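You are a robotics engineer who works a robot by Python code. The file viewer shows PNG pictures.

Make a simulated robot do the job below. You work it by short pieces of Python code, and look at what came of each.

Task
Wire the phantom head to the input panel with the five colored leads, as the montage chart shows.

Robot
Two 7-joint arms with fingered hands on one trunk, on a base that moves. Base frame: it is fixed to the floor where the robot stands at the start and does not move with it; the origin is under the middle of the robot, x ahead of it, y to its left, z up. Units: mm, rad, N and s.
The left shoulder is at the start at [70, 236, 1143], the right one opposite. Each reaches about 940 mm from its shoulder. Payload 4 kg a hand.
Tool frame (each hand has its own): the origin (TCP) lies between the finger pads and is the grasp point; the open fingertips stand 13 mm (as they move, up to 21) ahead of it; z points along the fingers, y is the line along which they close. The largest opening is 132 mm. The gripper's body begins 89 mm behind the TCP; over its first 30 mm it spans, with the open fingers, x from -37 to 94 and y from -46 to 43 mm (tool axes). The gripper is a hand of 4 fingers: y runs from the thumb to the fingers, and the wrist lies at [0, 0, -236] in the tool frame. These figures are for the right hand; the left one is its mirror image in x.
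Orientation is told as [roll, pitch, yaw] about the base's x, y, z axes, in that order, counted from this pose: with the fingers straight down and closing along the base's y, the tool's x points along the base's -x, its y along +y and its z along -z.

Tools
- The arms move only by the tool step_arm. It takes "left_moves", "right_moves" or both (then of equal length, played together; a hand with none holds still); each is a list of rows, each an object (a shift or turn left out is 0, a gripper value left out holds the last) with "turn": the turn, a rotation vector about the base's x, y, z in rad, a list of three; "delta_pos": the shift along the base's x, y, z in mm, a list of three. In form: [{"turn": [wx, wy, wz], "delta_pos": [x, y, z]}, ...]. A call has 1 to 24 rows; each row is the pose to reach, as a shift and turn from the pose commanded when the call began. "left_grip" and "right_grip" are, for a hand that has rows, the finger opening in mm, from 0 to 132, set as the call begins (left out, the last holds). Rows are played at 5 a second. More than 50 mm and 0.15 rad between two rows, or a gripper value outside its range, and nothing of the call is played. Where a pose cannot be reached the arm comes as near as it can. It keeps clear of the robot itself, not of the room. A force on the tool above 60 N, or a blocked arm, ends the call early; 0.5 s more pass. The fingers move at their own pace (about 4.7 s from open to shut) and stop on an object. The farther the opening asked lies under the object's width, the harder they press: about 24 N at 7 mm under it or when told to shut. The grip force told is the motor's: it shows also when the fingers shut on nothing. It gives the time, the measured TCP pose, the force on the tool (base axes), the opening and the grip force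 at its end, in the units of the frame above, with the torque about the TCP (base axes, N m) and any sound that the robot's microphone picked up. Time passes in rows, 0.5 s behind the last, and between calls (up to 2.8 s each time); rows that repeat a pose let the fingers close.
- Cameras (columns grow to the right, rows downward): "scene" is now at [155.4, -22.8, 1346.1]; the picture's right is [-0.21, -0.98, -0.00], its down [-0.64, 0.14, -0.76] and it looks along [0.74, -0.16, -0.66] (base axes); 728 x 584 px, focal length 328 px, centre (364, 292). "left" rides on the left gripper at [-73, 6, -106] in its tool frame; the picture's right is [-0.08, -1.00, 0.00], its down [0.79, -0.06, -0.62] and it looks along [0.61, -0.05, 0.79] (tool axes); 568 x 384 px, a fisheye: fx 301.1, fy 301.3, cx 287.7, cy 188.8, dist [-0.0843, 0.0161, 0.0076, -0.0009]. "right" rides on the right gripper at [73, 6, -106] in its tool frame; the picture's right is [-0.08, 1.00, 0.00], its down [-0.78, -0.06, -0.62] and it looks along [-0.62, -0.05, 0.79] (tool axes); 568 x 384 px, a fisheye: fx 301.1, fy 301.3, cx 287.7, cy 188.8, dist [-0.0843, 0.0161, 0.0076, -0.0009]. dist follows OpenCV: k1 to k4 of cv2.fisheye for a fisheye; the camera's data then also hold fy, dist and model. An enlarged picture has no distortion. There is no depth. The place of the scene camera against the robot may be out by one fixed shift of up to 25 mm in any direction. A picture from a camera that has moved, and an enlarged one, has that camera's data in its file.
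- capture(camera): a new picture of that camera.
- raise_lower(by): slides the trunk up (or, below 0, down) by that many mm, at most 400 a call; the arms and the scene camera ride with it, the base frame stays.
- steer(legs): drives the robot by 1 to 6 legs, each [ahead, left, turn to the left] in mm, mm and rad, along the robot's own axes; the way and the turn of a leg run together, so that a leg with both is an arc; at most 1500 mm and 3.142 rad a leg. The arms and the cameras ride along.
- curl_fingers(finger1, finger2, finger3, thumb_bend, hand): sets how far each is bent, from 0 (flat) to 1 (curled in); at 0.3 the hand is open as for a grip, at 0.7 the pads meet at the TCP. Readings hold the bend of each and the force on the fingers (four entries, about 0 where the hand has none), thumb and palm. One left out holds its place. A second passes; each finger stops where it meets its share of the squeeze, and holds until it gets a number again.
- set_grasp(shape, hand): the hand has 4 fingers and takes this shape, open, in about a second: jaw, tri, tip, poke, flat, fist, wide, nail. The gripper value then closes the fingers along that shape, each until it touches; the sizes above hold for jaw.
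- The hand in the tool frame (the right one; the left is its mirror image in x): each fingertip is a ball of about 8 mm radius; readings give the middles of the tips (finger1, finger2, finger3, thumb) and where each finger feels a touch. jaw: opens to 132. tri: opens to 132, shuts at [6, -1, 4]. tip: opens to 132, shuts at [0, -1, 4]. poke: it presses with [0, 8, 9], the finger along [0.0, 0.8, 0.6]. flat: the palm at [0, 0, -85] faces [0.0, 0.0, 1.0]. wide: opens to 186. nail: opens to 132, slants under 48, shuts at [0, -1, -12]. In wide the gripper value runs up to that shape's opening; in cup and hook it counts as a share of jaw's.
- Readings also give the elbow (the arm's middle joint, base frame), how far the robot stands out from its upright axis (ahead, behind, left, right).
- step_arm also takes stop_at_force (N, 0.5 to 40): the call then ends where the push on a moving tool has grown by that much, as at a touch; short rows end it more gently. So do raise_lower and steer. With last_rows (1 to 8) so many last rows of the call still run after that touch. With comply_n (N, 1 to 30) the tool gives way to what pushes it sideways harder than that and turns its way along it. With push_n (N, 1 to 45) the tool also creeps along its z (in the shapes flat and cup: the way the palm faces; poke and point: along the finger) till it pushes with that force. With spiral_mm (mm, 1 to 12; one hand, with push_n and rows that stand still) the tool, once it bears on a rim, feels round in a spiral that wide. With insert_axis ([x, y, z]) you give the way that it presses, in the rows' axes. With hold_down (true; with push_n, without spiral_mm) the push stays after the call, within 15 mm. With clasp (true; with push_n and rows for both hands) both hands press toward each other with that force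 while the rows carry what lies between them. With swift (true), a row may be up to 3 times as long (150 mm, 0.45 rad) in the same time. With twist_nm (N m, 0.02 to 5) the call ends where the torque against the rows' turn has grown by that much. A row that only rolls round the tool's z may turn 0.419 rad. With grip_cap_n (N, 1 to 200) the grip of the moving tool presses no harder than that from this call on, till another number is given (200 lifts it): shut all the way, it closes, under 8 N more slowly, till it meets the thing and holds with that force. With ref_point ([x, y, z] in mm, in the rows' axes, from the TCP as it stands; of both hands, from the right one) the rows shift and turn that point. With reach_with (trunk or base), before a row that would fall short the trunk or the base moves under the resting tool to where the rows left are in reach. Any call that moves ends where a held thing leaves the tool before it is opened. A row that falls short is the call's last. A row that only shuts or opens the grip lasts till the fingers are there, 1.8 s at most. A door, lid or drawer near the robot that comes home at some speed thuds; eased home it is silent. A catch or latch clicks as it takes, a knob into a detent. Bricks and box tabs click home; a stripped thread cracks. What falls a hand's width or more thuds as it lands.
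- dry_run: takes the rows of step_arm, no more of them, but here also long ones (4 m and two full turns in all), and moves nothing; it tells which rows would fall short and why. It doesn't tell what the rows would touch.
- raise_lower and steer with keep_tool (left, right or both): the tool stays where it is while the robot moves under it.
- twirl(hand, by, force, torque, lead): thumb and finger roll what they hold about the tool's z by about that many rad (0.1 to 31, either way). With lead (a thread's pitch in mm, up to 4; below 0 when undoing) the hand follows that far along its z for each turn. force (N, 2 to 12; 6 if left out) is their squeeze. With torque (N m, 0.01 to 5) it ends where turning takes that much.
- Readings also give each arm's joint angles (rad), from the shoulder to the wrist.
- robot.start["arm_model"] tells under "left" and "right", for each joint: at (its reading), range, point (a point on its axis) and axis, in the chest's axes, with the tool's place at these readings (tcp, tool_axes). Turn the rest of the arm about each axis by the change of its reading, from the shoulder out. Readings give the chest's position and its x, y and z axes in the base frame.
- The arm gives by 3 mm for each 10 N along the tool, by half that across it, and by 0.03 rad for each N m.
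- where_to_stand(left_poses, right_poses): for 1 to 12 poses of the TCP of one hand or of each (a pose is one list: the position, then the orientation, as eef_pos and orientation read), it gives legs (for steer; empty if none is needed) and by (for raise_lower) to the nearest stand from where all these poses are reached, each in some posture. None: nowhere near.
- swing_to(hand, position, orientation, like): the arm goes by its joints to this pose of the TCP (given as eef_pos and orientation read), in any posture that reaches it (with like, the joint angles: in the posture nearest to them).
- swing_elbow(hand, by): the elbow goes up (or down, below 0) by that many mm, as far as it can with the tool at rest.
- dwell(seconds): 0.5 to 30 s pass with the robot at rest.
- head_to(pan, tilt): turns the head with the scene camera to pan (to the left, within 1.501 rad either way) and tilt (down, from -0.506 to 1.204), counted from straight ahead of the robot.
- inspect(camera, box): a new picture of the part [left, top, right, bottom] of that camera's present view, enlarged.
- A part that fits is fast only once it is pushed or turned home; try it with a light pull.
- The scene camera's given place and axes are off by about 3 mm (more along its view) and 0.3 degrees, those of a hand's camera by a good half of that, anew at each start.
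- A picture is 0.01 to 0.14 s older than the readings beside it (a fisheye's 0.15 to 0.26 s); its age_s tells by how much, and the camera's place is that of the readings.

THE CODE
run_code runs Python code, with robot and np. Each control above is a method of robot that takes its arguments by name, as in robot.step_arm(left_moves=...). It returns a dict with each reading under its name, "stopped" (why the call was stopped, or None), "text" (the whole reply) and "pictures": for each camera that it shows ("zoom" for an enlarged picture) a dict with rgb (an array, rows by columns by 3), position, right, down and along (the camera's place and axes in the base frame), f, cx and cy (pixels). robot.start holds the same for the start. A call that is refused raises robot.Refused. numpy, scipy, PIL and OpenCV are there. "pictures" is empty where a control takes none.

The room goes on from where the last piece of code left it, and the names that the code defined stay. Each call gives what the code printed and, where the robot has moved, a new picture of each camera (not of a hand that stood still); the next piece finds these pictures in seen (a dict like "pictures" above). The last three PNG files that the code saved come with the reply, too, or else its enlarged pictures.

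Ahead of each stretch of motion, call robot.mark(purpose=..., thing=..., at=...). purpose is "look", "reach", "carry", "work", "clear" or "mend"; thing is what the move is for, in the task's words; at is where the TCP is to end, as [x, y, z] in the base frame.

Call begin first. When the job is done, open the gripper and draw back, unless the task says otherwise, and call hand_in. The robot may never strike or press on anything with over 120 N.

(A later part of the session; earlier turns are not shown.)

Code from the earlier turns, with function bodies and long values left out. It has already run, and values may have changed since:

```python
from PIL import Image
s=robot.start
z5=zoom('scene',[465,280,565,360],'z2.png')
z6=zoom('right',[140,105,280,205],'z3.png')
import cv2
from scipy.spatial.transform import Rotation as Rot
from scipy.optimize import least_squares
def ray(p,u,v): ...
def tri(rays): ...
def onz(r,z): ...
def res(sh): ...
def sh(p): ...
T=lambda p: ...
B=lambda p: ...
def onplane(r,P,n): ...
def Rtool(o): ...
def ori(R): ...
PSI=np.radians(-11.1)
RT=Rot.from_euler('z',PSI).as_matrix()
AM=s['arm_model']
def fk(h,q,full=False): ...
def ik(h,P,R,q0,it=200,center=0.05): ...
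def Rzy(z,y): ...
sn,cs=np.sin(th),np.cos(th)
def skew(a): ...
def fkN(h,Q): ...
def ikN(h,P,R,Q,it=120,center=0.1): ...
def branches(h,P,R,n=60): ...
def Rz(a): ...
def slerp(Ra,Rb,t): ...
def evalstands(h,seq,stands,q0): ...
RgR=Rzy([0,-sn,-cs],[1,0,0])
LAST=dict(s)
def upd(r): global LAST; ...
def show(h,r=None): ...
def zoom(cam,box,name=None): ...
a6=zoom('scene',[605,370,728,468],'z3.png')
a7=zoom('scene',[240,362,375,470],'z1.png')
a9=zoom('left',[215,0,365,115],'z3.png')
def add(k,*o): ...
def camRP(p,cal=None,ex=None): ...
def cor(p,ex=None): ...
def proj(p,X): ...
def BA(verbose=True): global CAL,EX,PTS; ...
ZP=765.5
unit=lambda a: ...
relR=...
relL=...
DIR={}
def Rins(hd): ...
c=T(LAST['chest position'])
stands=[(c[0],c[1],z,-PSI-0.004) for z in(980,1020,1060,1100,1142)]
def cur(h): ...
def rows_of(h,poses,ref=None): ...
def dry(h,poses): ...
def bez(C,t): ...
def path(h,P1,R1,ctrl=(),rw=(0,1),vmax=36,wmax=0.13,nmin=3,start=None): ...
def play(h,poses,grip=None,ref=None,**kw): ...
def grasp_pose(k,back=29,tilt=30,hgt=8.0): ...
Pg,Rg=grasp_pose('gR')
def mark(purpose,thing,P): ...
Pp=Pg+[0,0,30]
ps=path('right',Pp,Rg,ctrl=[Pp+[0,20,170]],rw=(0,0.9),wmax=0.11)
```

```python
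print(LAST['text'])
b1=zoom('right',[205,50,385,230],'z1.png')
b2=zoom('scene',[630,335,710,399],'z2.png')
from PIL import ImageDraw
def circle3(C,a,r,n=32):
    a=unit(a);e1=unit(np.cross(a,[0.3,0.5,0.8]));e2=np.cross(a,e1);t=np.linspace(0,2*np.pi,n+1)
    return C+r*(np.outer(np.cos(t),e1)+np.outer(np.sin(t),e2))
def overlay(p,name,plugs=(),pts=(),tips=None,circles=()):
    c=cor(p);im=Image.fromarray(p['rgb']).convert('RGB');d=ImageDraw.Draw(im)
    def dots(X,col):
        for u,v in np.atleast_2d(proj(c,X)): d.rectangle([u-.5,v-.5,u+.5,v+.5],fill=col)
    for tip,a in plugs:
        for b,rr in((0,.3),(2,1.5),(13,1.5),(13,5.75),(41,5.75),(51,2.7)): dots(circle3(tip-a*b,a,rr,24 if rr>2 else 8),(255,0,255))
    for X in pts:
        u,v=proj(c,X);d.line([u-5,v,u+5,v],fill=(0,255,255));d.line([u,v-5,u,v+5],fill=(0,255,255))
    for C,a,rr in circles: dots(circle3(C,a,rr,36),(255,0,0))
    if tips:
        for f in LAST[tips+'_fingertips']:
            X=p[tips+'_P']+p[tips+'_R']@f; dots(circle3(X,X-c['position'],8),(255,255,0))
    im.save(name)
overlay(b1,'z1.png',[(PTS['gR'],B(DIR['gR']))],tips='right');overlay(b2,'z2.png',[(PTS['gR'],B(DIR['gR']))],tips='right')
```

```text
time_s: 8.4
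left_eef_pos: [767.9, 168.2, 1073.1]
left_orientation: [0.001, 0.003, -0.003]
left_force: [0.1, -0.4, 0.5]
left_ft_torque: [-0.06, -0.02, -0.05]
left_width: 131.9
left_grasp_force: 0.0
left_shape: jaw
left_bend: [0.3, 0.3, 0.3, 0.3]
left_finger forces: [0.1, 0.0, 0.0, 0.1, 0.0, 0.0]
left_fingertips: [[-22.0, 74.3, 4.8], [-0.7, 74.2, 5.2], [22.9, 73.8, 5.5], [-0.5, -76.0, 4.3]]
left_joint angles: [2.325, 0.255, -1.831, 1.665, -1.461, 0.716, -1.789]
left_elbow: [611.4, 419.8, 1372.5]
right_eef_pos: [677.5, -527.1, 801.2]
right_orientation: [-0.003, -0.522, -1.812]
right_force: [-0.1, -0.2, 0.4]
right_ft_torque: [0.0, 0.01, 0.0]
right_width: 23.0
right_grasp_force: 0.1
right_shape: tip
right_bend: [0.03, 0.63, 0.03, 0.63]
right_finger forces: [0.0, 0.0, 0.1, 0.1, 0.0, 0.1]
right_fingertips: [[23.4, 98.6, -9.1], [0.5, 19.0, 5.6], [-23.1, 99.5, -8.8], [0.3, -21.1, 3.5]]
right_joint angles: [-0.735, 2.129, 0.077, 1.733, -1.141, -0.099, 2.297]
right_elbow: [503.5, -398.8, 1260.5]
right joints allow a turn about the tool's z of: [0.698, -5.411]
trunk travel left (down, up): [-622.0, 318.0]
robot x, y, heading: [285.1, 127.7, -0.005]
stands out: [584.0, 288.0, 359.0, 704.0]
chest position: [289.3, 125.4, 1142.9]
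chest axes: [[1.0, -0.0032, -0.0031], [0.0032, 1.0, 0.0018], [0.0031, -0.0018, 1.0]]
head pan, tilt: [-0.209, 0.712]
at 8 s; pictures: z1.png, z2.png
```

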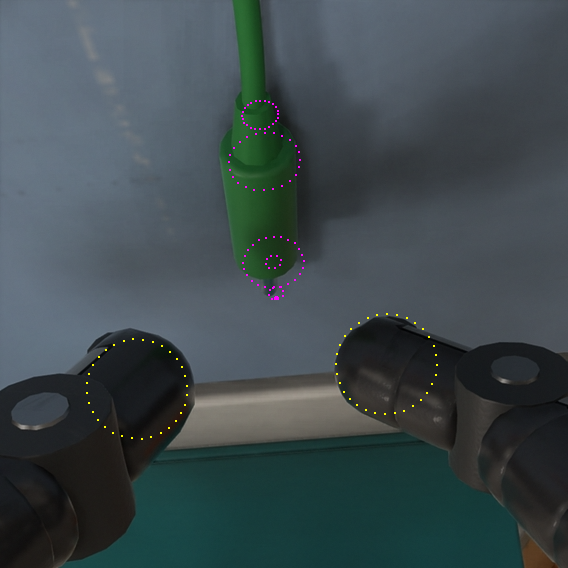

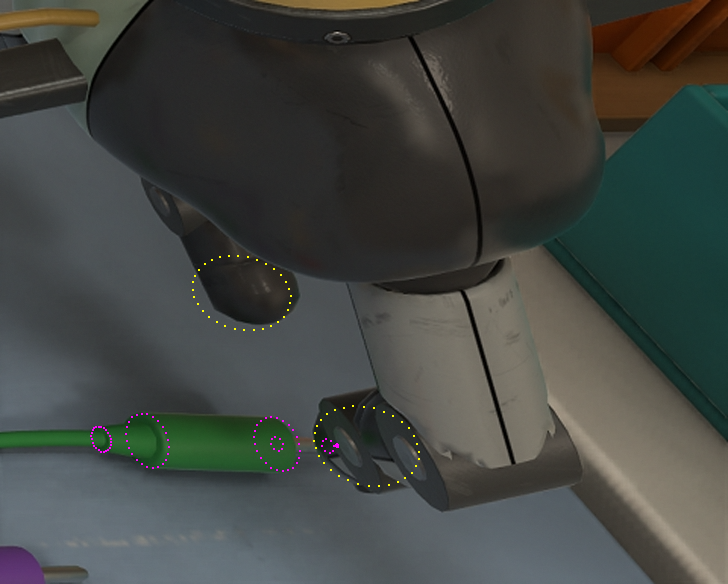

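```python
Pg2=Pg+[-1.0,0,0]
def descend(h,P,R,ax,ds,**kw):
    P0,Ra=cur(h); d0=(P0-P)@ax; lat=P0-P-ax*d0; ps=[]
    for i,d in enumerate(ds):
        f=min(1,(i+1)/2); ps.append((P+ax*d+lat*(1-f),slerp(Ra,R,f)))
    return play(h,ps,**kw)
UP=np.array([0,0,1.])
r=descend('right',Pg2,Rg,UP,[25,20,15,10,6,3.5,2,1,0,-1,-2,-3,-4],stop_at_force=2.5)
b1=zoom('right',[205,80,385,230],'z1.png')
overlay(b1,'z1.png',[(PTS['gR'],B(DIR['gR']))],tips='right')
```

```text
t 10.6 stop stopped in row 8 (right hand): the force on the tool changed by as much as was asked; the commanded pose now lies on the row's line, as far along as the tool got | T pos [ 769.9 -382.5  775.1] ori [-0.003, -0.522, -1.81] F(T) [-0.1  0.7  1.3] tq [0.01, 0.03, -0.02] w 23.0 gf 0.1
   tips [[23.4, 98.6, -9.1], [0.5, 19.0, 5.6], [-23.1, 99.5, -8.8], [0.3, -21.1, 3.5]] ff [0.0, 0.1, 0.0, 0.0, 1.5, 0.1] bend [0.03, 0.63, 0.03, 0.63] q [-0.845, 2.14, 0.119, 1.7, -1.091, -0.112, 2.318]
    {'right_touch': [None, None, None, [6.4, -23.0, 14.1]], "right joints allow a turn about the tool's z of": [0.698, -5.585], 'stopped in row 8 (right hand)': "the force on the tool changed by as much as was asked; the commanded pose now lies on the row's line, as far along as the tool got"}
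at 11 s; pictures: scene, right, z1.png
```

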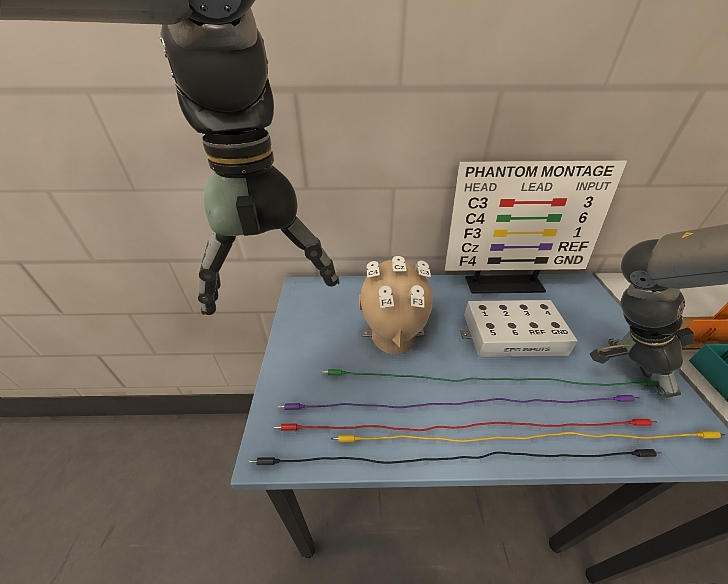

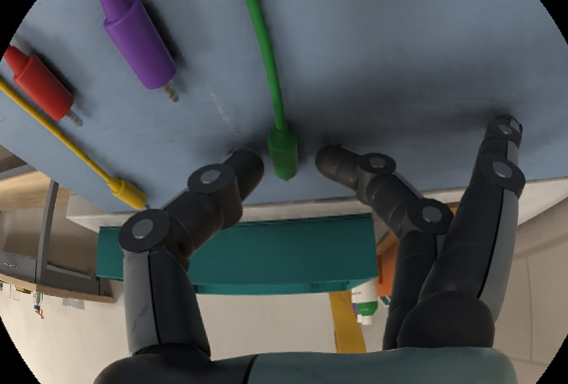

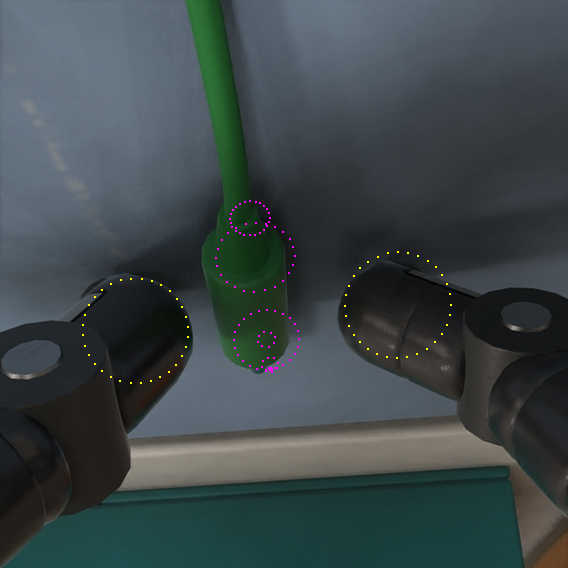

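```python
P,R=cur('right')
ps=[(P+np.array([-2.6,-1.5,0])*f,R) for f in(0.6,1,1,1,1,1,1,1)]
r=play('right',ps,grip=0,grip_cap_n=12)
b1=zoom('right',[245,115,335,205],'z1.png')
overlay(b1,'z1.png',[],tips='right')
```

```text
t 12.6 stop None | T pos [ 768.1 -384.3  775.4] ori [-0.001, -0.523, -1.813] F(T) [0.3 0.8 1.6] tq [-0.03, -0.06, 0.01] w 8.3 gf 5.2
   tips [[23.3, 92.9, -4.1], [0.2, 8.1, 4.6], [-23.3, 92.6, -2.9], [0.2, -13.5, 3.4]] ff [0.6, 3.8, 0.0, 0.0, 3.6, 0.0] bend [0.1, 0.7, 0.11, 0.67] q [-0.831, 2.128, 0.106, 1.71, -1.091, -0.122, 2.316]
    {'left_mean force': [0.05, 0.12, -0.02], 'right_mean force': [0.13, -0.08, 1.59], 'right_touch': [[27.1, 93.1, 2.1], [1.2, 3.3, 6.6], None, [1.9, -6.3, 7.7]], "right joints allow a turn about the tool's z of": [0.698, -5.585]}
at 13 s; pictures: scene, right, z1.png
```

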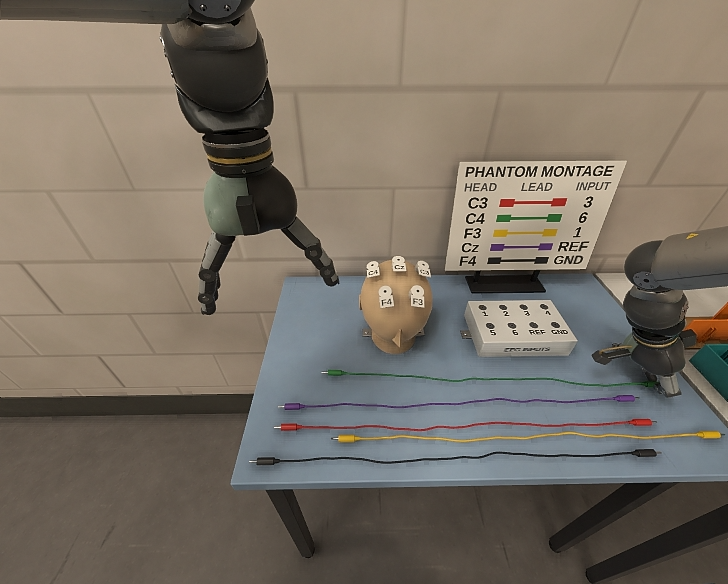

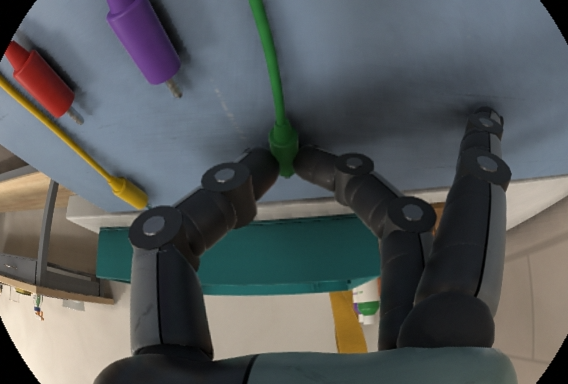

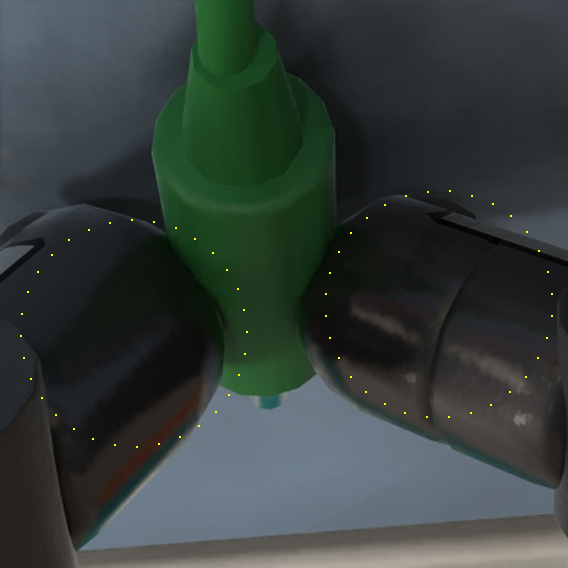

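```python
r=robot.capture(camera='right');print(r['text']);print(r.keys())
```

```text
taken
dict_keys(['stopped', 'text', 'taken', 'pictures'])
at 13 s; pictures: none, as the robot has not moved
```

```python
mark('carry','green lead, panel end to input 6',[890,-140,850])
P,R=cur('right')
ps=[(P+UP*d,R) for d in(2,6,12,20,30,40)]
r=play('right',ps)
b1=zoom('right',[245,115,335,205],'z1.png')
b2=zoom('scene',[630,335,710,399],'z2.png')
```

```text
t 15.0 stop None | T pos [ 766.4 -385.2  816.3] ori [-0.003, -0.522, -1.812] F(T) [ 0.3 -0.6 -0.3] tq [0.03, 0.05, -0.02] w 8.1 gf 5.0
   tips [[23.0, 84.7, 0.5], [-0.4, 8.8, 4.4], [-22.7, 82.9, 1.3], [-0.5, -13.7, 3.3]] ff [0.1, 3.0, 0.1, 0.0, 2.8, 0.1] bend [0.2, 0.69, 0.21, 0.67] q [-0.681, 2.124, 0.066, 1.752, -1.175, -0.093, 2.286]
    {'right_touch': [None, [0.3, 4.2, 6.3], None, [1.5, -6.0, 5.8]], "right joints allow a turn about the tool's z of": [0.698, -5.411]}
at 15 s; pictures: scene, right, z1.png, z2.png
```

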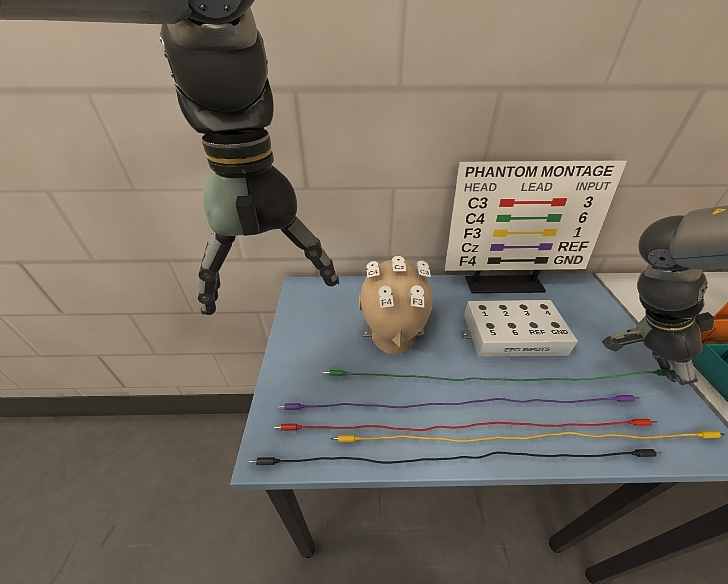

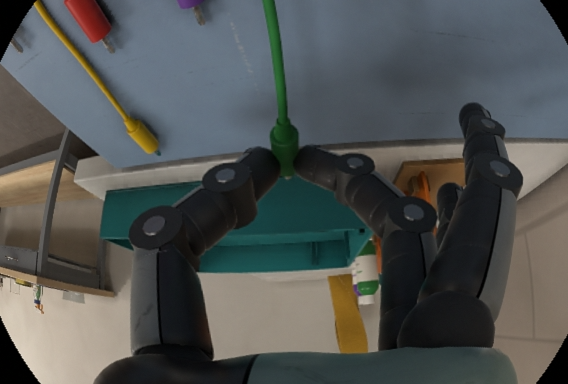

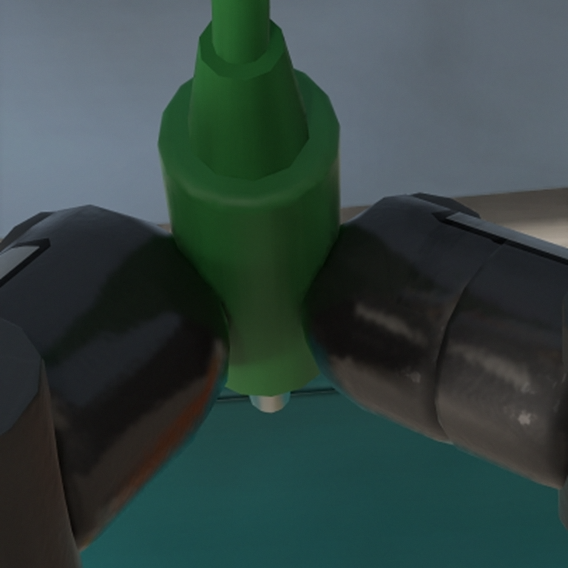

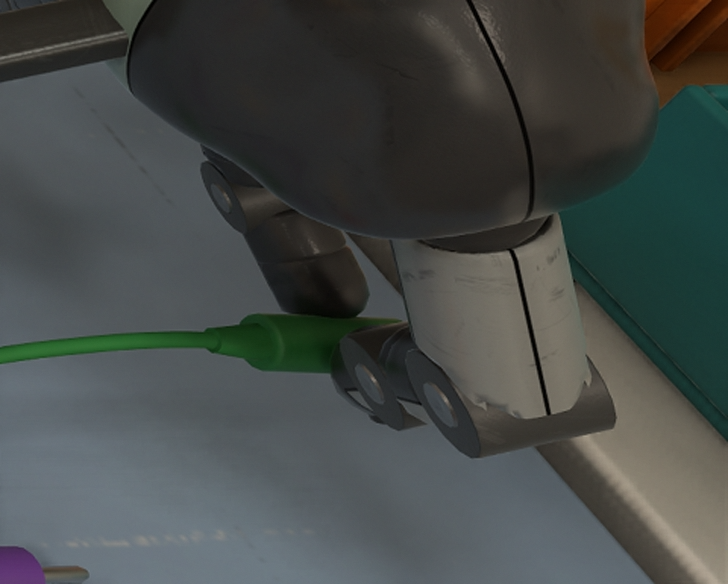

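```python
P,R=cur('right')
ps=[(P+np.array([0,3,2])*d,R) for d in range(1,7)]
r=play('right',ps,grip=0,grip_cap_n=24)
b1=zoom('right',[245,115,335,205],'z1.png')
```

```text
t 16.5 stop None | T pos [ 767.  -366.3  829.7] ori [-0.001, -0.522, -1.814] F(T) [ 1.6 -0.7  0. ] tq [0.0, 0.0, -0.01] w 8.1 gf 5.2
   tips [[22.8, 91.1, -3.8], [-0.4, 8.8, 4.4], [-24.1, 91.2, -3.4], [-0.5, -13.7, 3.3]] ff [0.1, 2.9, 0.0, 0.1, 2.8, 0.0] bend [0.14, 0.69, 0.13, 0.67] q [-0.663, 2.149, 0.091, 1.796, -1.213, -0.075, 2.334]
    {'right_touch': [None, [0.7, 4.0, 6.7], None, [1.9, -5.8, 5.9]], "right joints allow a turn about the tool's z of": [0.698, -5.411]}
at 17 s; pictures: scene, right, z1.png
```

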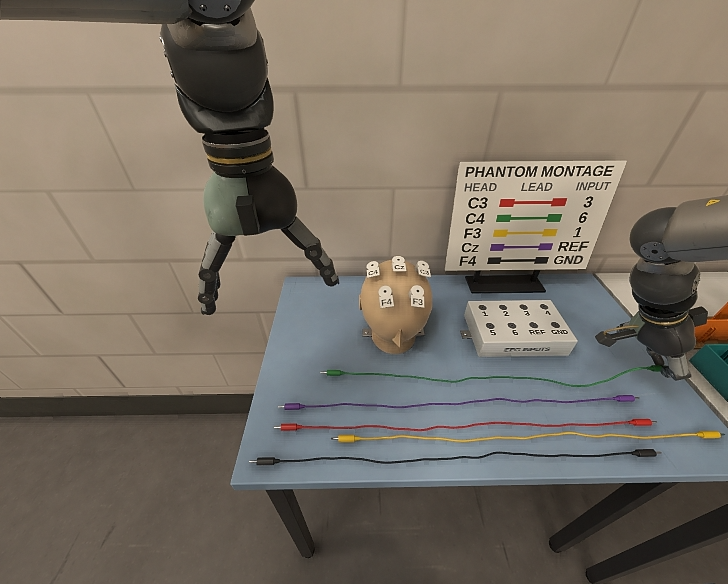

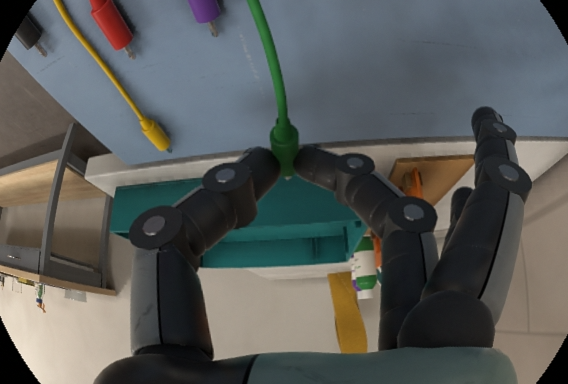

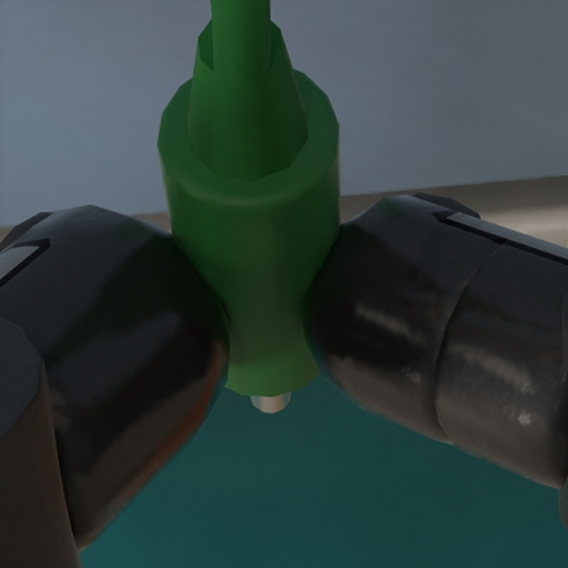

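```python
r=upd(robot.curl_fingers(finger3=1.0,hand='right'));show('right');print(r.get('right_touch'),r['right_shape'])
b1=zoom('right',[245,115,335,205],'z1.png')
b2=zoom('scene',[630,335,710,399],'z2.png')
```

```text
t 17.8 stop None | T pos [ 766.8 -366.4  829.5] ori [-0.003, -0.522, -1.812] F(T) [-0.5  0.2  0.1] tq [-0.01, 0.03, 0.0] w 92.1 gf 2.9
   tips [[22.8, 91.1, -3.8], [-0.4, 8.8, 4.4], [-22.3, 44.4, 12.3], [-0.5, -13.7, 3.3]] ff [0.0, 2.9, 0.1, 0.1, 2.7, 0.0] bend [0.14, 0.69, 0.47, 0.67] q [-0.663, 2.149, 0.091, 1.796, -1.213, -0.075, 2.334]
[None, [0.7, 3.6, 6.5], None, [1.8, -5.9, 5.6]] fingers
at 18 s; pictures: scene, right, z1.png, z2.png
```

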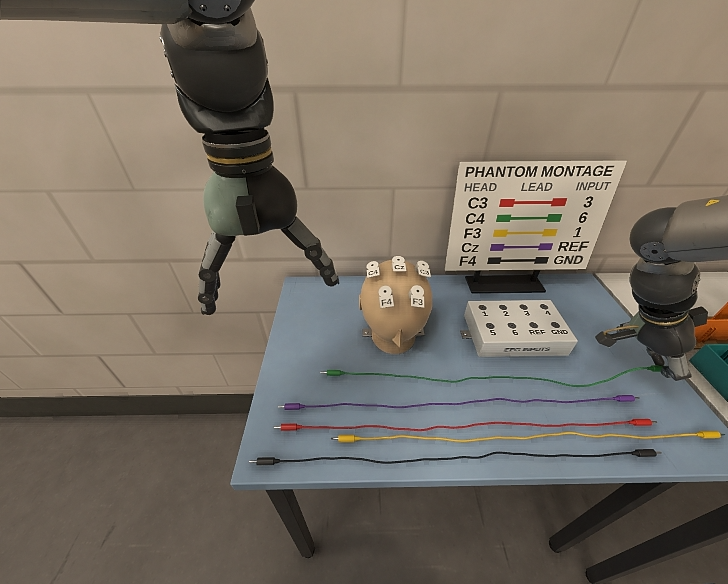

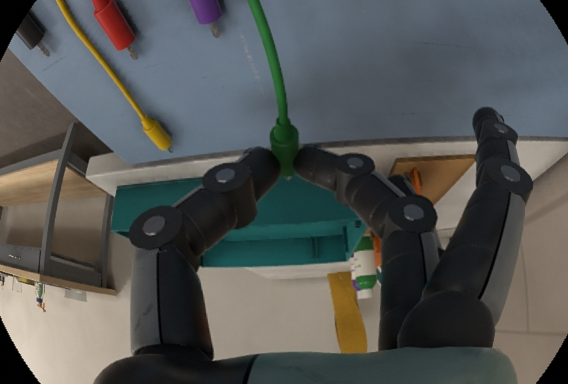

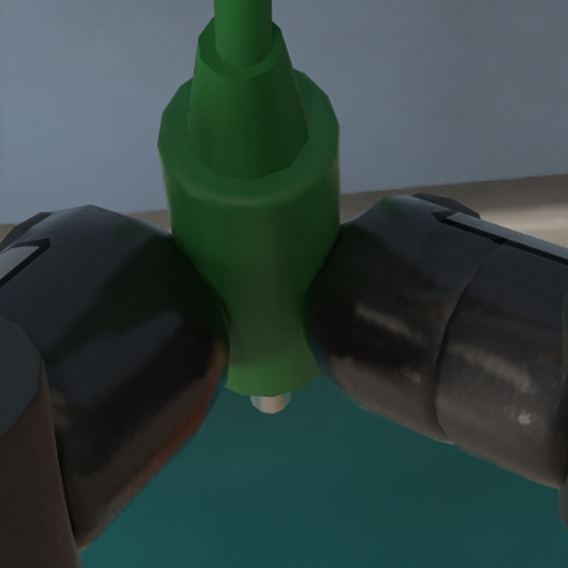

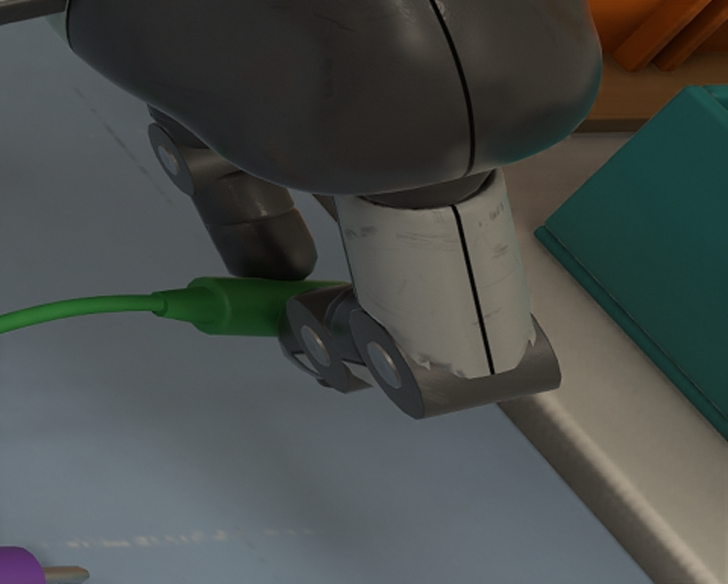

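```python
def align(a,b):
    c=np.cross(a,b);n=np.linalg.norm(c)
    return np.eye(3) if n<1e-9 else Rot.from_rotvec(c/n*np.arctan2(n,a@b)).as_matrix()
def ins_pose(S,n,Rnom,tipT,aT,gap):
    R=align(Rnom@aT,-n)@Rnom
    return S+n*gap-R@tipT,R
Rgr=RT.T@Rtool([-0.001,-0.523,-1.813])
tipT=Rgr.T@(T(PTS['gR'])-np.array([768.1,-384.3,775.4]));aT=Rgr.T@DIR['gR'];print(tipT,aT)
def inhand(p,h,tipT,aT): return (p[h+'_P']+p[h+'_R']@tipT,p[h+'_R']@aT)
overlay(b1,'z1.png',[inhand(b1,'right',tipT,aT)]);overlay(b2,'z2.png',[inhand(b2,'right',tipT,aT)])
S=T(PTS['p6'])
for hd in(12,16,20):
    Pi,Ri=ins_pose(S,UP,Rins(hd),tipT,aT,15)
    P,R=cur('right')
    ps=path('right',Pi,Ri,ctrl=[P+[50,10,130],Pi+[0,-40,90]],rw=(0.05,0.85),vmax=25,wmax=0.11);print(len(ps))
    dry('right',ps[::2]+[ps[-1],(Pi-UP*30,Ri)])
```

```text
[-22.788  -0.231  24.585] [-0.866 -0.001  0.499]
20
every row is in reach
right fingertips at the last pose, as now bent (base frame): [[930.0, -341.0, 848.0], [853.0, -312.0, 824.0], [883.0, -331.0, 800.0], [832.0, -304.0, 825.0]]
20
every row is in reach
right fingertips at the last pose, as now bent (base frame): [[927.0, -346.0, 848.0], [852.0, -312.0, 824.0], [881.0, -333.0, 800.0], [832.0, -303.0, 825.0]]
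20
every row is in reach
right fingertips at the last pose, as now bent (base frame): [[924.0, -352.0, 848.0], [852.0, -312.0, 824.0], [879.0, -335.0, 800.0], [832.0, -302.0, 825.0]]
at 18 s; pictures: scene, z1.png, z2.png
```

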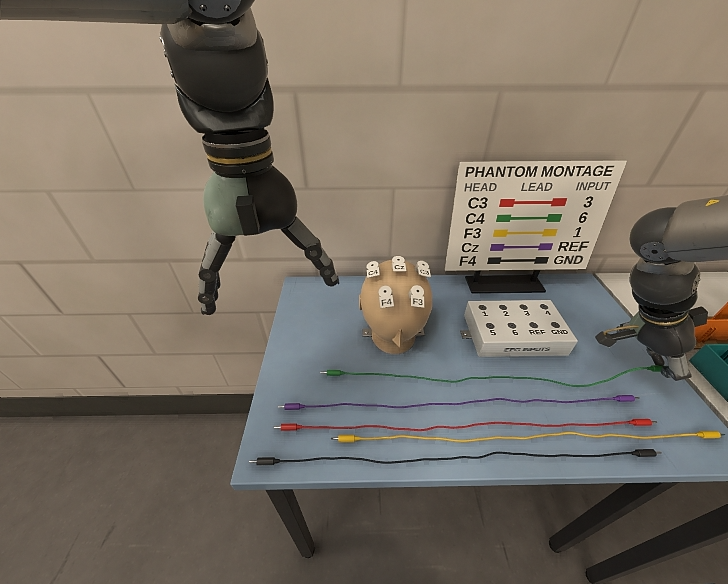

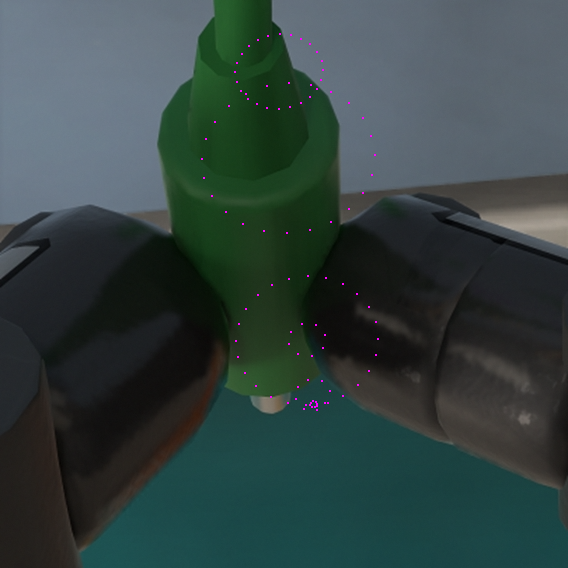

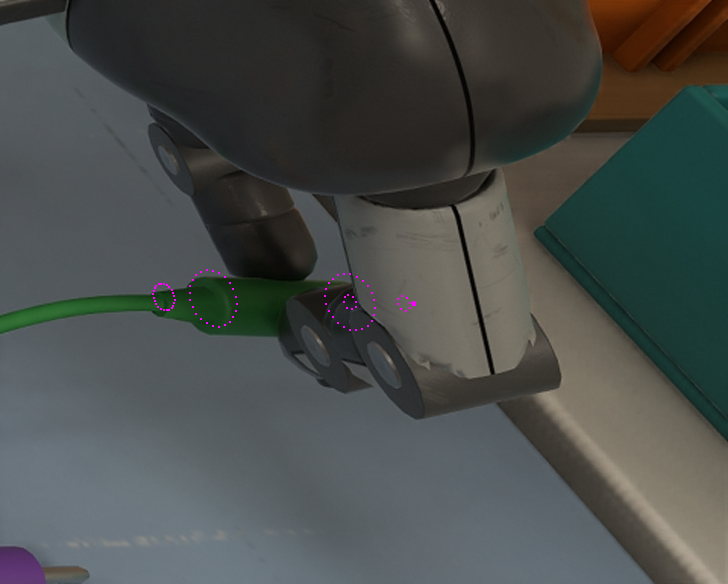

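```python
tipT[1]=-3.5;aT=unit(aT+[0,-0.015,0])
Pi,Ri=ins_pose(S,UP,Rins(16),tipT,aT,15)
P,R=cur('right')
ps=path('right',Pi,Ri,ctrl=[P+[50,10,130],Pi+[0,-40,90]],rw=(0.05,0.85),vmax=22,wmax=0.10);print(len(ps))
mark('carry','green lead, panel end to input 6',Pi-UP*28)
r=play('right',ps)
def zat(cam,X,w,name=None,asp=None):
    p=robot.capture(camera=cam)['pictures'][cam];p['cam']=cam
    u,v=proj(cor(p),B(X));H,W=p['rgb'].shape[:2]
    h=w*(584/728 if cam=='scene' else 1)
    l=np.clip(u-w/2,0,W-w);t=np.clip(v-h/2,0,H-h)
    return zoom(cam,[l,t,l+w,t+h],name)
c1=zat('right',S+UP*25,100);c2=zat('scene',S+UP*28,56);c3=zat('left',S+UP*28,30)
for c,n in((c1,'z1.png'),(c2,'z2.png'),(c3,'z3.png')): overlay(c,n,[inhand(c,'right',tipT,aT)],pts=[B(S)])
```

```text
22
t 22.7 stop None | T pos [ 889.5 -144.1  856.8] ori [0.032, 1.048, -2.017] F(T) [-0.6 -0.1 -0.3] tq [-0.04, -0.03, 0.02] w 92.0 gf 2.4
   tips [[22.8, 91.1, -3.8], [-0.4, 8.8, 4.4], [-23.3, 26.6, 11.4], [-0.5, -13.7, 3.3]] ff [0.1, 3.0, 0.0, 0.0, 2.9, 0.0] bend [0.14, 0.69, 0.57, 0.67] q [-1.066, 1.775, 0.529, 1.429, -0.161, 0.955, 2.618]
    {'right_touch': [None, [0.2, 4.1, 7.4], None, [2.1, -6.2, 6.5]], "right joints allow a turn about the tool's z of": [0.349, -6.283]}
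at 23 s; pictures: scene, right, z1.png, z2.png, z3.png
```

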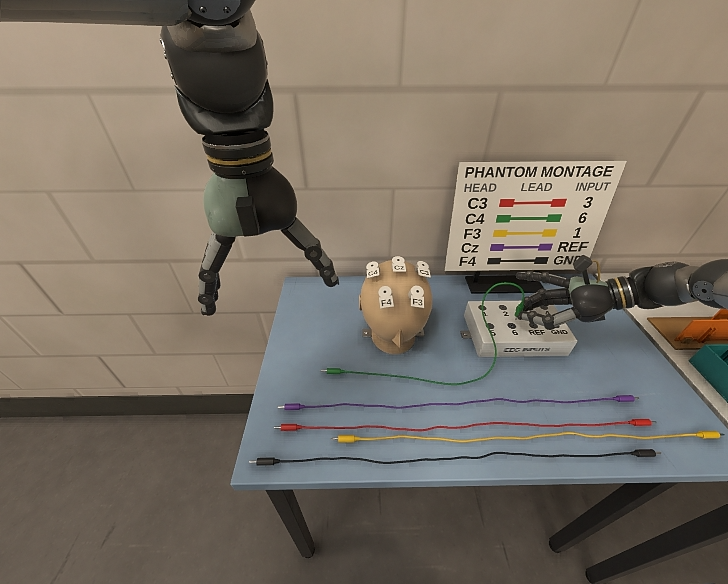

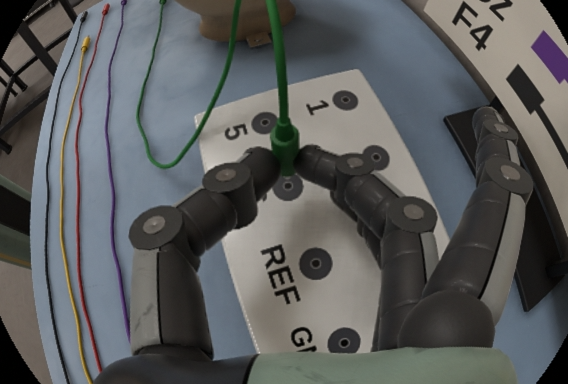

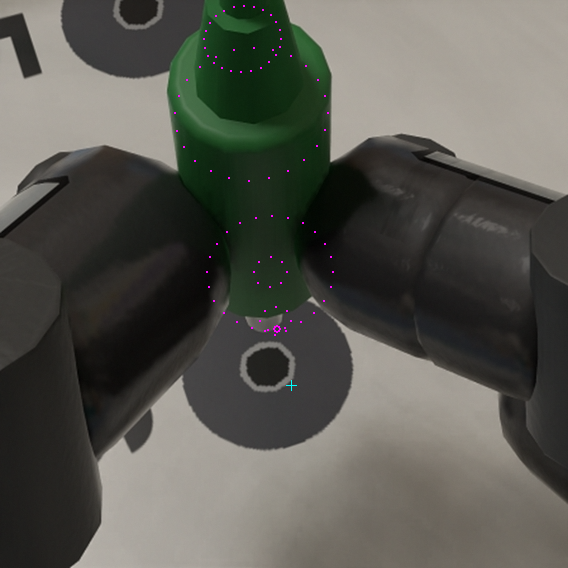

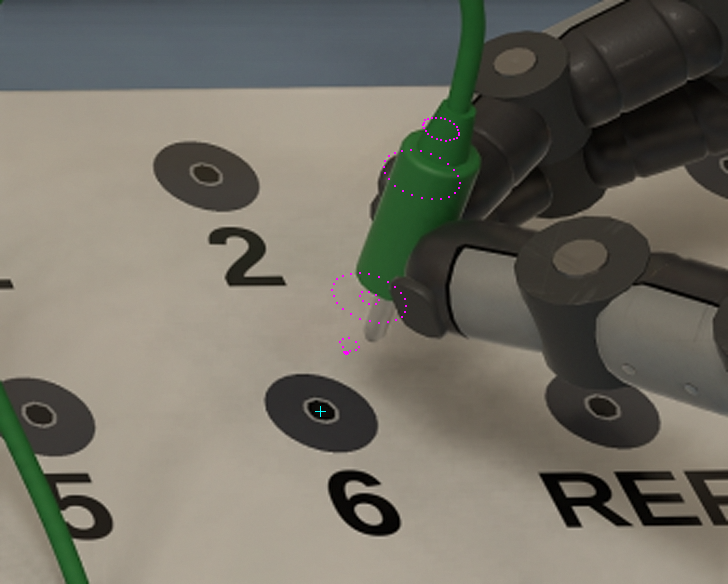

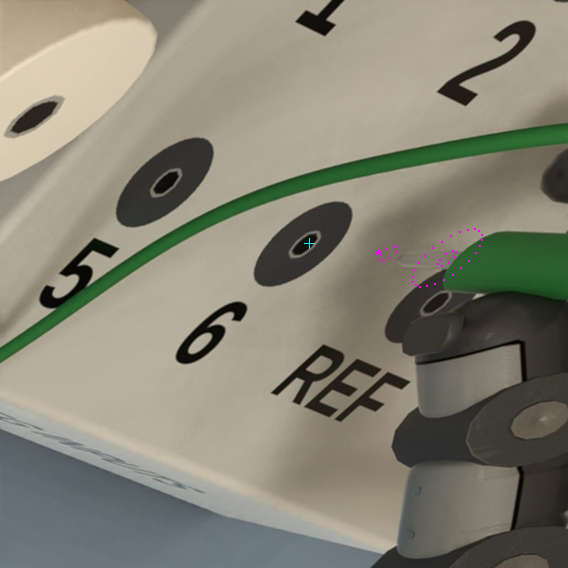

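```python
r=upd(robot.curl_fingers(finger3=1.0,hand='right'));show('right');print(r.get('right_touch'),r['right_shape'])
print({k:v for k,v in r.items() if k not in s})
c1=zat('right',S+UP*25,100,'z1.png');c2=zat('scene',S+UP*28+[0,-30,0],80,'z2.png')
```

```text
t 23.9 stop None | T pos [ 889.6 -144.3  856.9] ori [0.034, 1.048, -2.017] F(T) [-0.1 -0.5 -0.1] tq [-0.02, -0.01, 0.03] w 92.0 gf 2.7
   tips [[22.8, 91.1, -3.8], [-0.4, 8.8, 4.4], [-23.1, -12.6, -5.4], [-0.5, -13.7, 3.3]] ff [0.0, 3.0, 0.0, 0.0, 2.9, 0.0] bend [0.14, 0.69, 0.8, 0.67] q [-1.066, 1.775, 0.529, 1.429, -0.162, 0.955, 2.618]
[None, [0.7, 4.1, 7.0], None, [2.0, -6.2, 5.5]] fingers
{'left_mean force': [0.02, -0.2, -0.03], 'right_mean force': [0.05, -0.01, -0.31], 'right_touch': [None, [0.7, 4.1, 7.0], None, [2.0, -6.2, 5.5]]}
at 24 s; pictures: scene, z1.png, z2.png
```

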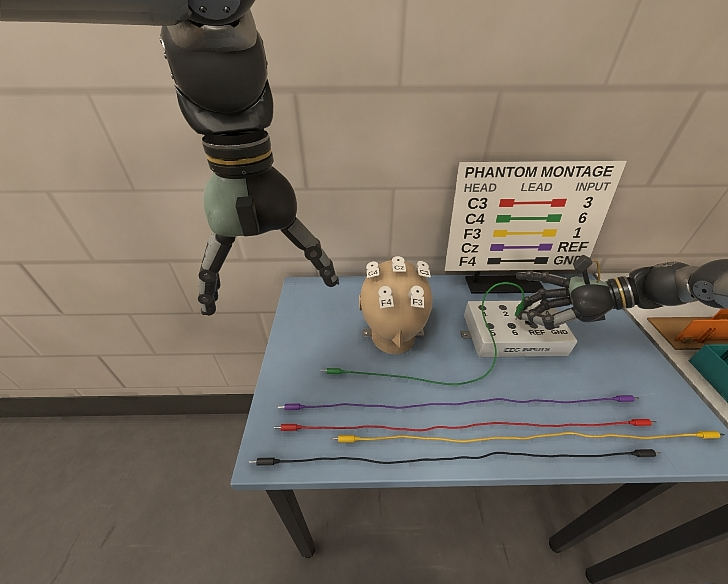

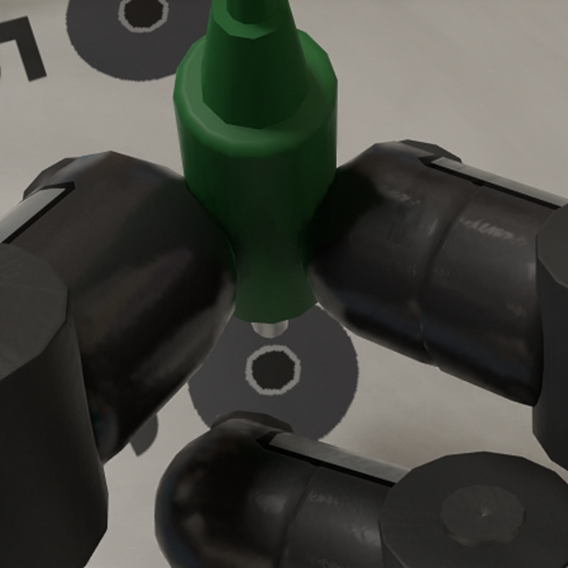

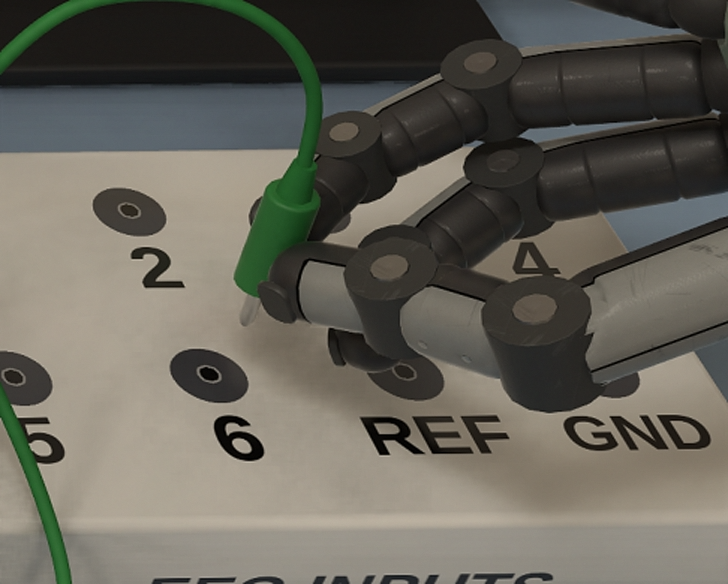

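```python
r=upd(robot.curl_fingers(finger3=1.0,hand='right'));show('right');print(r.get('right_touch'),r['right_shape'])
c1=zat('right',S+UP*35,110,'z1.png');c2=zat('scene',S+UP*25+[0,-15,0],56,'z2.png');c3=zat('left',S+UP*32,36,'z3.png')
```

```text
t 24.8 stop None | T pos [ 889.6 -144.2  856.9] ori [0.034, 1.048, -2.017] F(T) [ 0.4 -0.1 -0.6] tq [0.01, 0.01, -0.03] w 92.0 gf 2.7
   tips [[22.8, 91.1, -3.8], [-0.4, 8.8, 4.4], [-23.2, -20.6, -17.5], [-0.5, -13.7, 3.3]] ff [0.1, 3.0, 0.0, 0.1, 3.0, 0.0] bend [0.14, 0.69, 0.87, 0.67] q [-1.066, 1.775, 0.529, 1.429, -0.162, 0.955, 2.618]
[None, [1.4, 3.9, 8.0], None, [1.8, -6.8, 6.1]] fingers
at 25 s; pictures: scene, z1.png, z2.png, z3.png
```

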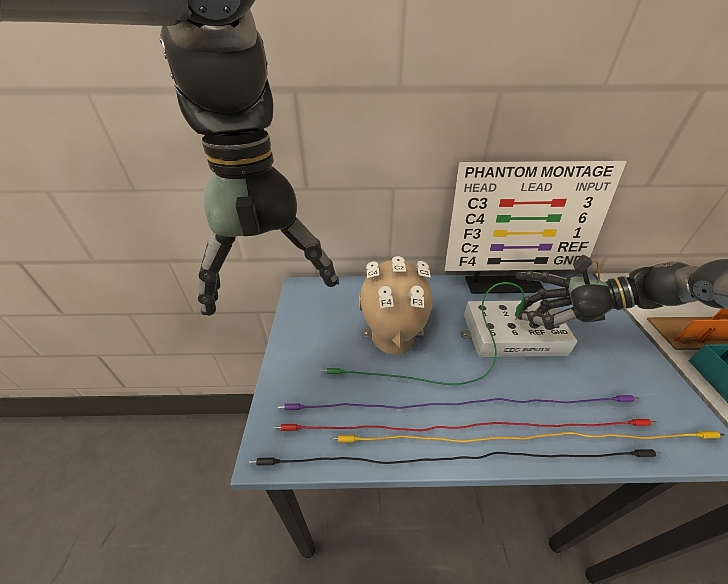

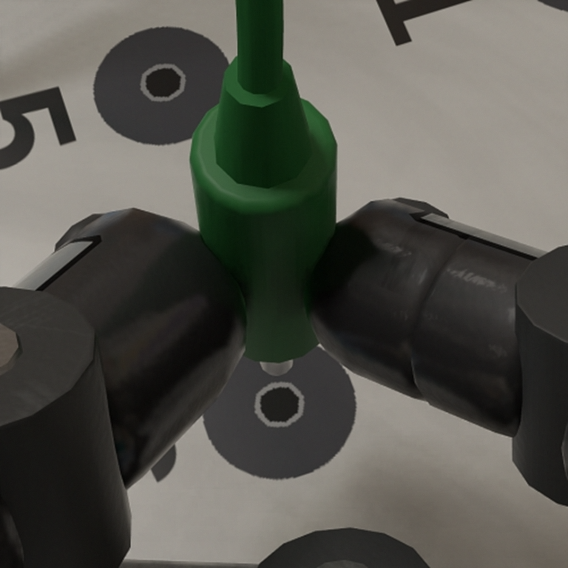

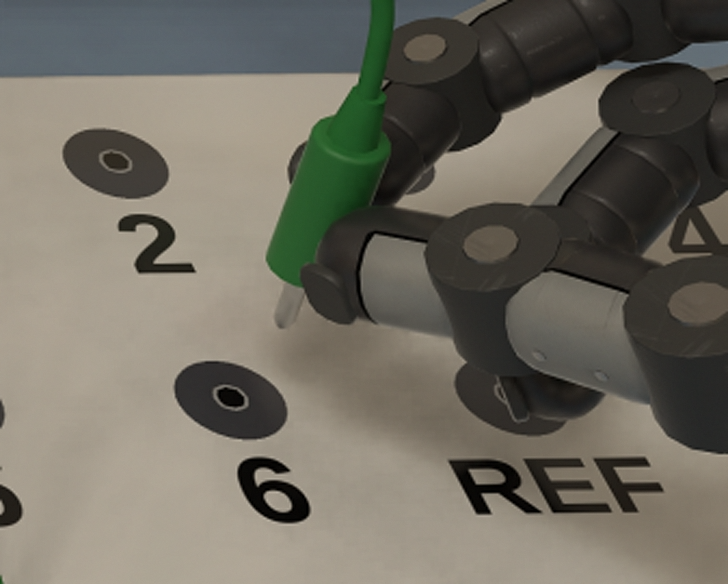

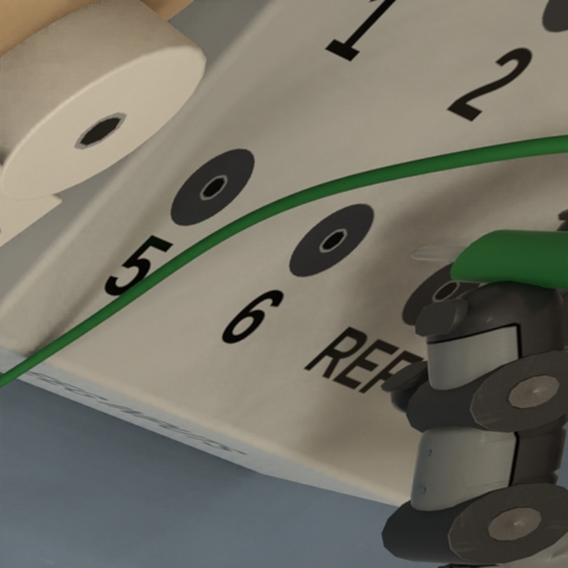

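```python
from scipy.ndimage import map_coordinates,gaussian_filter
def anchor(p,X,u,v):
    p.pop('dpos',None);o,d=ray(cor(p),u,v);e=B(X)-o;p['dpos']=e-d*(e@d);return T(p['dpos'])
def cor(p,ex=None):
    M,o=camRP(p,None,ex); q=dict(p); q.update(position=o+p.get('dpos',0),right=M[:,0],down=M[:,1],along=M[:,2]); return q
def fitpts(picks,tip0,a0):
    e1=unit(np.cross(a0,[0.3,0.9,0.1]));e2=np.cross(a0,e1)
    def f(x):
        a=unit(a0+x[3]*e1+x[4]*e2);out=[]
        for p,b,u,v in picks:
            o,d=ray(cor(p),u,v);e=x[:3]-a*b-o;out+=list(e-d*(e@d))
        return np.array(out)
    r=least_squares(f,np.r_[tip0,0,0]);print('pick res',np.linalg.norm(f(r.x).reshape(-1,3),axis=1).round(2))
    return r.x[:3],unit(a0+r.x[3]*e1+r.x[4]*e2)
def sil(c,tip,a):
    o=c['position'];X=[];N=[];K=[]
    w=o-tip;w=w-a*(w@a);D=np.linalg.norm(w);w/=D;e=np.cross(a,w)
    for bs,rf,k in((np.arange(14.5,40,1.0),lambda b:5.75,0),(np.arange(3,12,0.7),lambda b:1.5,1),(np.arange(44,50.5,1.0),lambda b:4.1-(b-41)*0.14,2)):
        for b in bs:
            r=rf(b)
            for sg in(1,-1):
                n=w*r/D+sg*e*np.sqrt(1-(r/D)**2);X.append(tip-a*b+n*r);N.append(n);K.append(k)
    for ph in np.linspace(-1.1,1.1,13):
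        n=w*np.cos(ph)+e*np.sin(ph);X.append(tip-a*13+n*5.65);t=np.cross(a,n);m=unit(np.cross(t,X[-1]-o));N.append(m*np.sign(m@(n+a)));K.append(3)
    return np.array(X),np.array(N),np.array(K)
HUE=dict(g=(40,85),y=(14,32),r=(-10,10),p=(125,155))
def ismine(rgb,col):
    hsv=cv2.cvtColor(rgb.reshape(1,-1,3).astype(np.uint8),cv2.COLOR_RGB2HSV)[0].astype(int)
    if col=='k': return hsv[:,2]<75
    h=np.where(hsv[:,0]>165,hsv[:,0]-180,hsv[:,0])
    return (h>=HUE[col][0])&(h<=HUE[col][1])&(hsv[:,1]>(170 if col in'yr' else 70))
def fitsil(pics,tip,a,col,wid=(0.7,0.45,0.35)):
    labs=[gaussian_filter(cv2.cvtColor(p['rgb'],cv2.COLOR_RGB2LAB).astype(float),(1,1,0)) for p in pics];cs_=[cor(p) for p in pics]
    tip0=tip.copy();a00=a.copy()
    for wmm in wid:
        E=[]
        for p,c,L in zip(pics,cs_,labs):
            X,N,K=sil(c,tip,a);U=proj(c,X);V=proj(c,X+N)-U;sc=np.linalg.norm(V,axis=1)
            ts=np.linspace(-wmm,wmm,29);G=U[:,None]+V[:,None]*ts[None,:,None]
            val=np.stack([map_coordinates(L[:,:,i],[G[...,1]-.5,G[...,0]-.5],order=1,mode='nearest') for i in range(3)],-1)
            g=np.linalg.norm(val[:,4:]-val[:,:-4],axis=-1)/(ts[4]-ts[0])/sc[:,None];j=g.argmax(1);tb=ts[2:-2][j]
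            Ue=U+V*tb[:,None];Ui=Ue-V*0.7;Uo=Ue+V*0.7
            px=lambda Q:np.stack([map_coordinates(p['rgb'][:,:,i].astype(float),[Q[:,1]-.5,Q[:,0]-.5],order=1,mode='nearest') for i in range(3)],-1)
            mi,mo=ismine(px(Ui),col),ismine(px(Uo),col);H,W=p['rgb'].shape[:2]
            ok=(j>0)&(j<24)&(g.max(1)>2)&np.where(K==1,~mi&~mo&(px(Ui).max(1)>80)&(p['cam']!=HOLD),mi&~mo)&(Ue[:,0]>3)&(Ue[:,0]<W-3)&(Ue[:,1]>3)&(Ue[:,1]<H-3)
            E.append((Ue,V/sc[:,None]**2,ok,K));p['edges']=Ue[ok]
        e1=unit(np.cross(a,[0.3,0.9,0.1]));e2=np.cross(a,e1)
        def f(x):
            aa=unit(a+x[3]*e1+x[4]*e2);out=[]
            for c,(Ue,n,ok,K) in zip(cs_,E):
                X,N,_=sil(c,x[:3],aa);out+=list((((proj(c,X)-Ue)*n).sum(1)+np.r_[x[5:8],x[5]][K])[ok])
            return np.r_[out,(x[:3]-tip0)*0.15,(aa-a00)*4,x[5:8]*0.3]
        r=least_squares(f,np.r_[tip,0,0,0,0,0],loss='cauchy',f_scale=0.12);tip=r.x[:3];a=unit(a+r.x[3]*e1+r.x[4]*e2)
    print('edges',[int(e[2].sum()) for e in E],'med',np.median(np.abs(f(r.x))).round(3),'dr',r.x[5:8],'moved',T(tip-tip0).round(2),T(a-a00))
    return tip,a
HOLD='right'
print(anchor(c1,S,279.5,404.5),anchor(c2,S,231,397.5),anchor(c3,S,333,239))
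tip,a=fitpts([(c1,0,277,371),(c1,51,258,82),(c1,41,263.5,153),(c2,0,281,327),(c2,51,368,94),(c2,41,351,137),(c3,0,411,252)],*inhand(c1,'right',tipT,aT))
print(T(tip)-S,T(a))
tip,a=fitsil([c1,c2,c3],tip,a,'g');print(T(tip)-S,T(a))
for c,n in((c1,'z1.png'),(c2,'z2.png'),(c3,'z3.png')): overlay(c,n,[(tip,a)],pts=[B(S),PTS['p5'],PTS['p2']])
```

```text
[ 1.55  -2.639 -0.942] [-0.04   0.17  -0.144] [-0.068 -0.452  0.549]
pick res [0.33 0.16 0.19 0.14 0.17 0.57 0.39]
[-0.612 -3.081 17.708] [-0.041 -0.017 -0.999]
edges [24, 47, 22] med 0.043 dr [ 0.184  0.216 -0.141] moved [-0.38  0.35  0.18] [-0.01   0.013  0.   ]
[-0.99  -2.731 17.887] [-0.05  -0.004 -0.999]
at 25 s; pictures: z1.png, z2.png, z3.png
```

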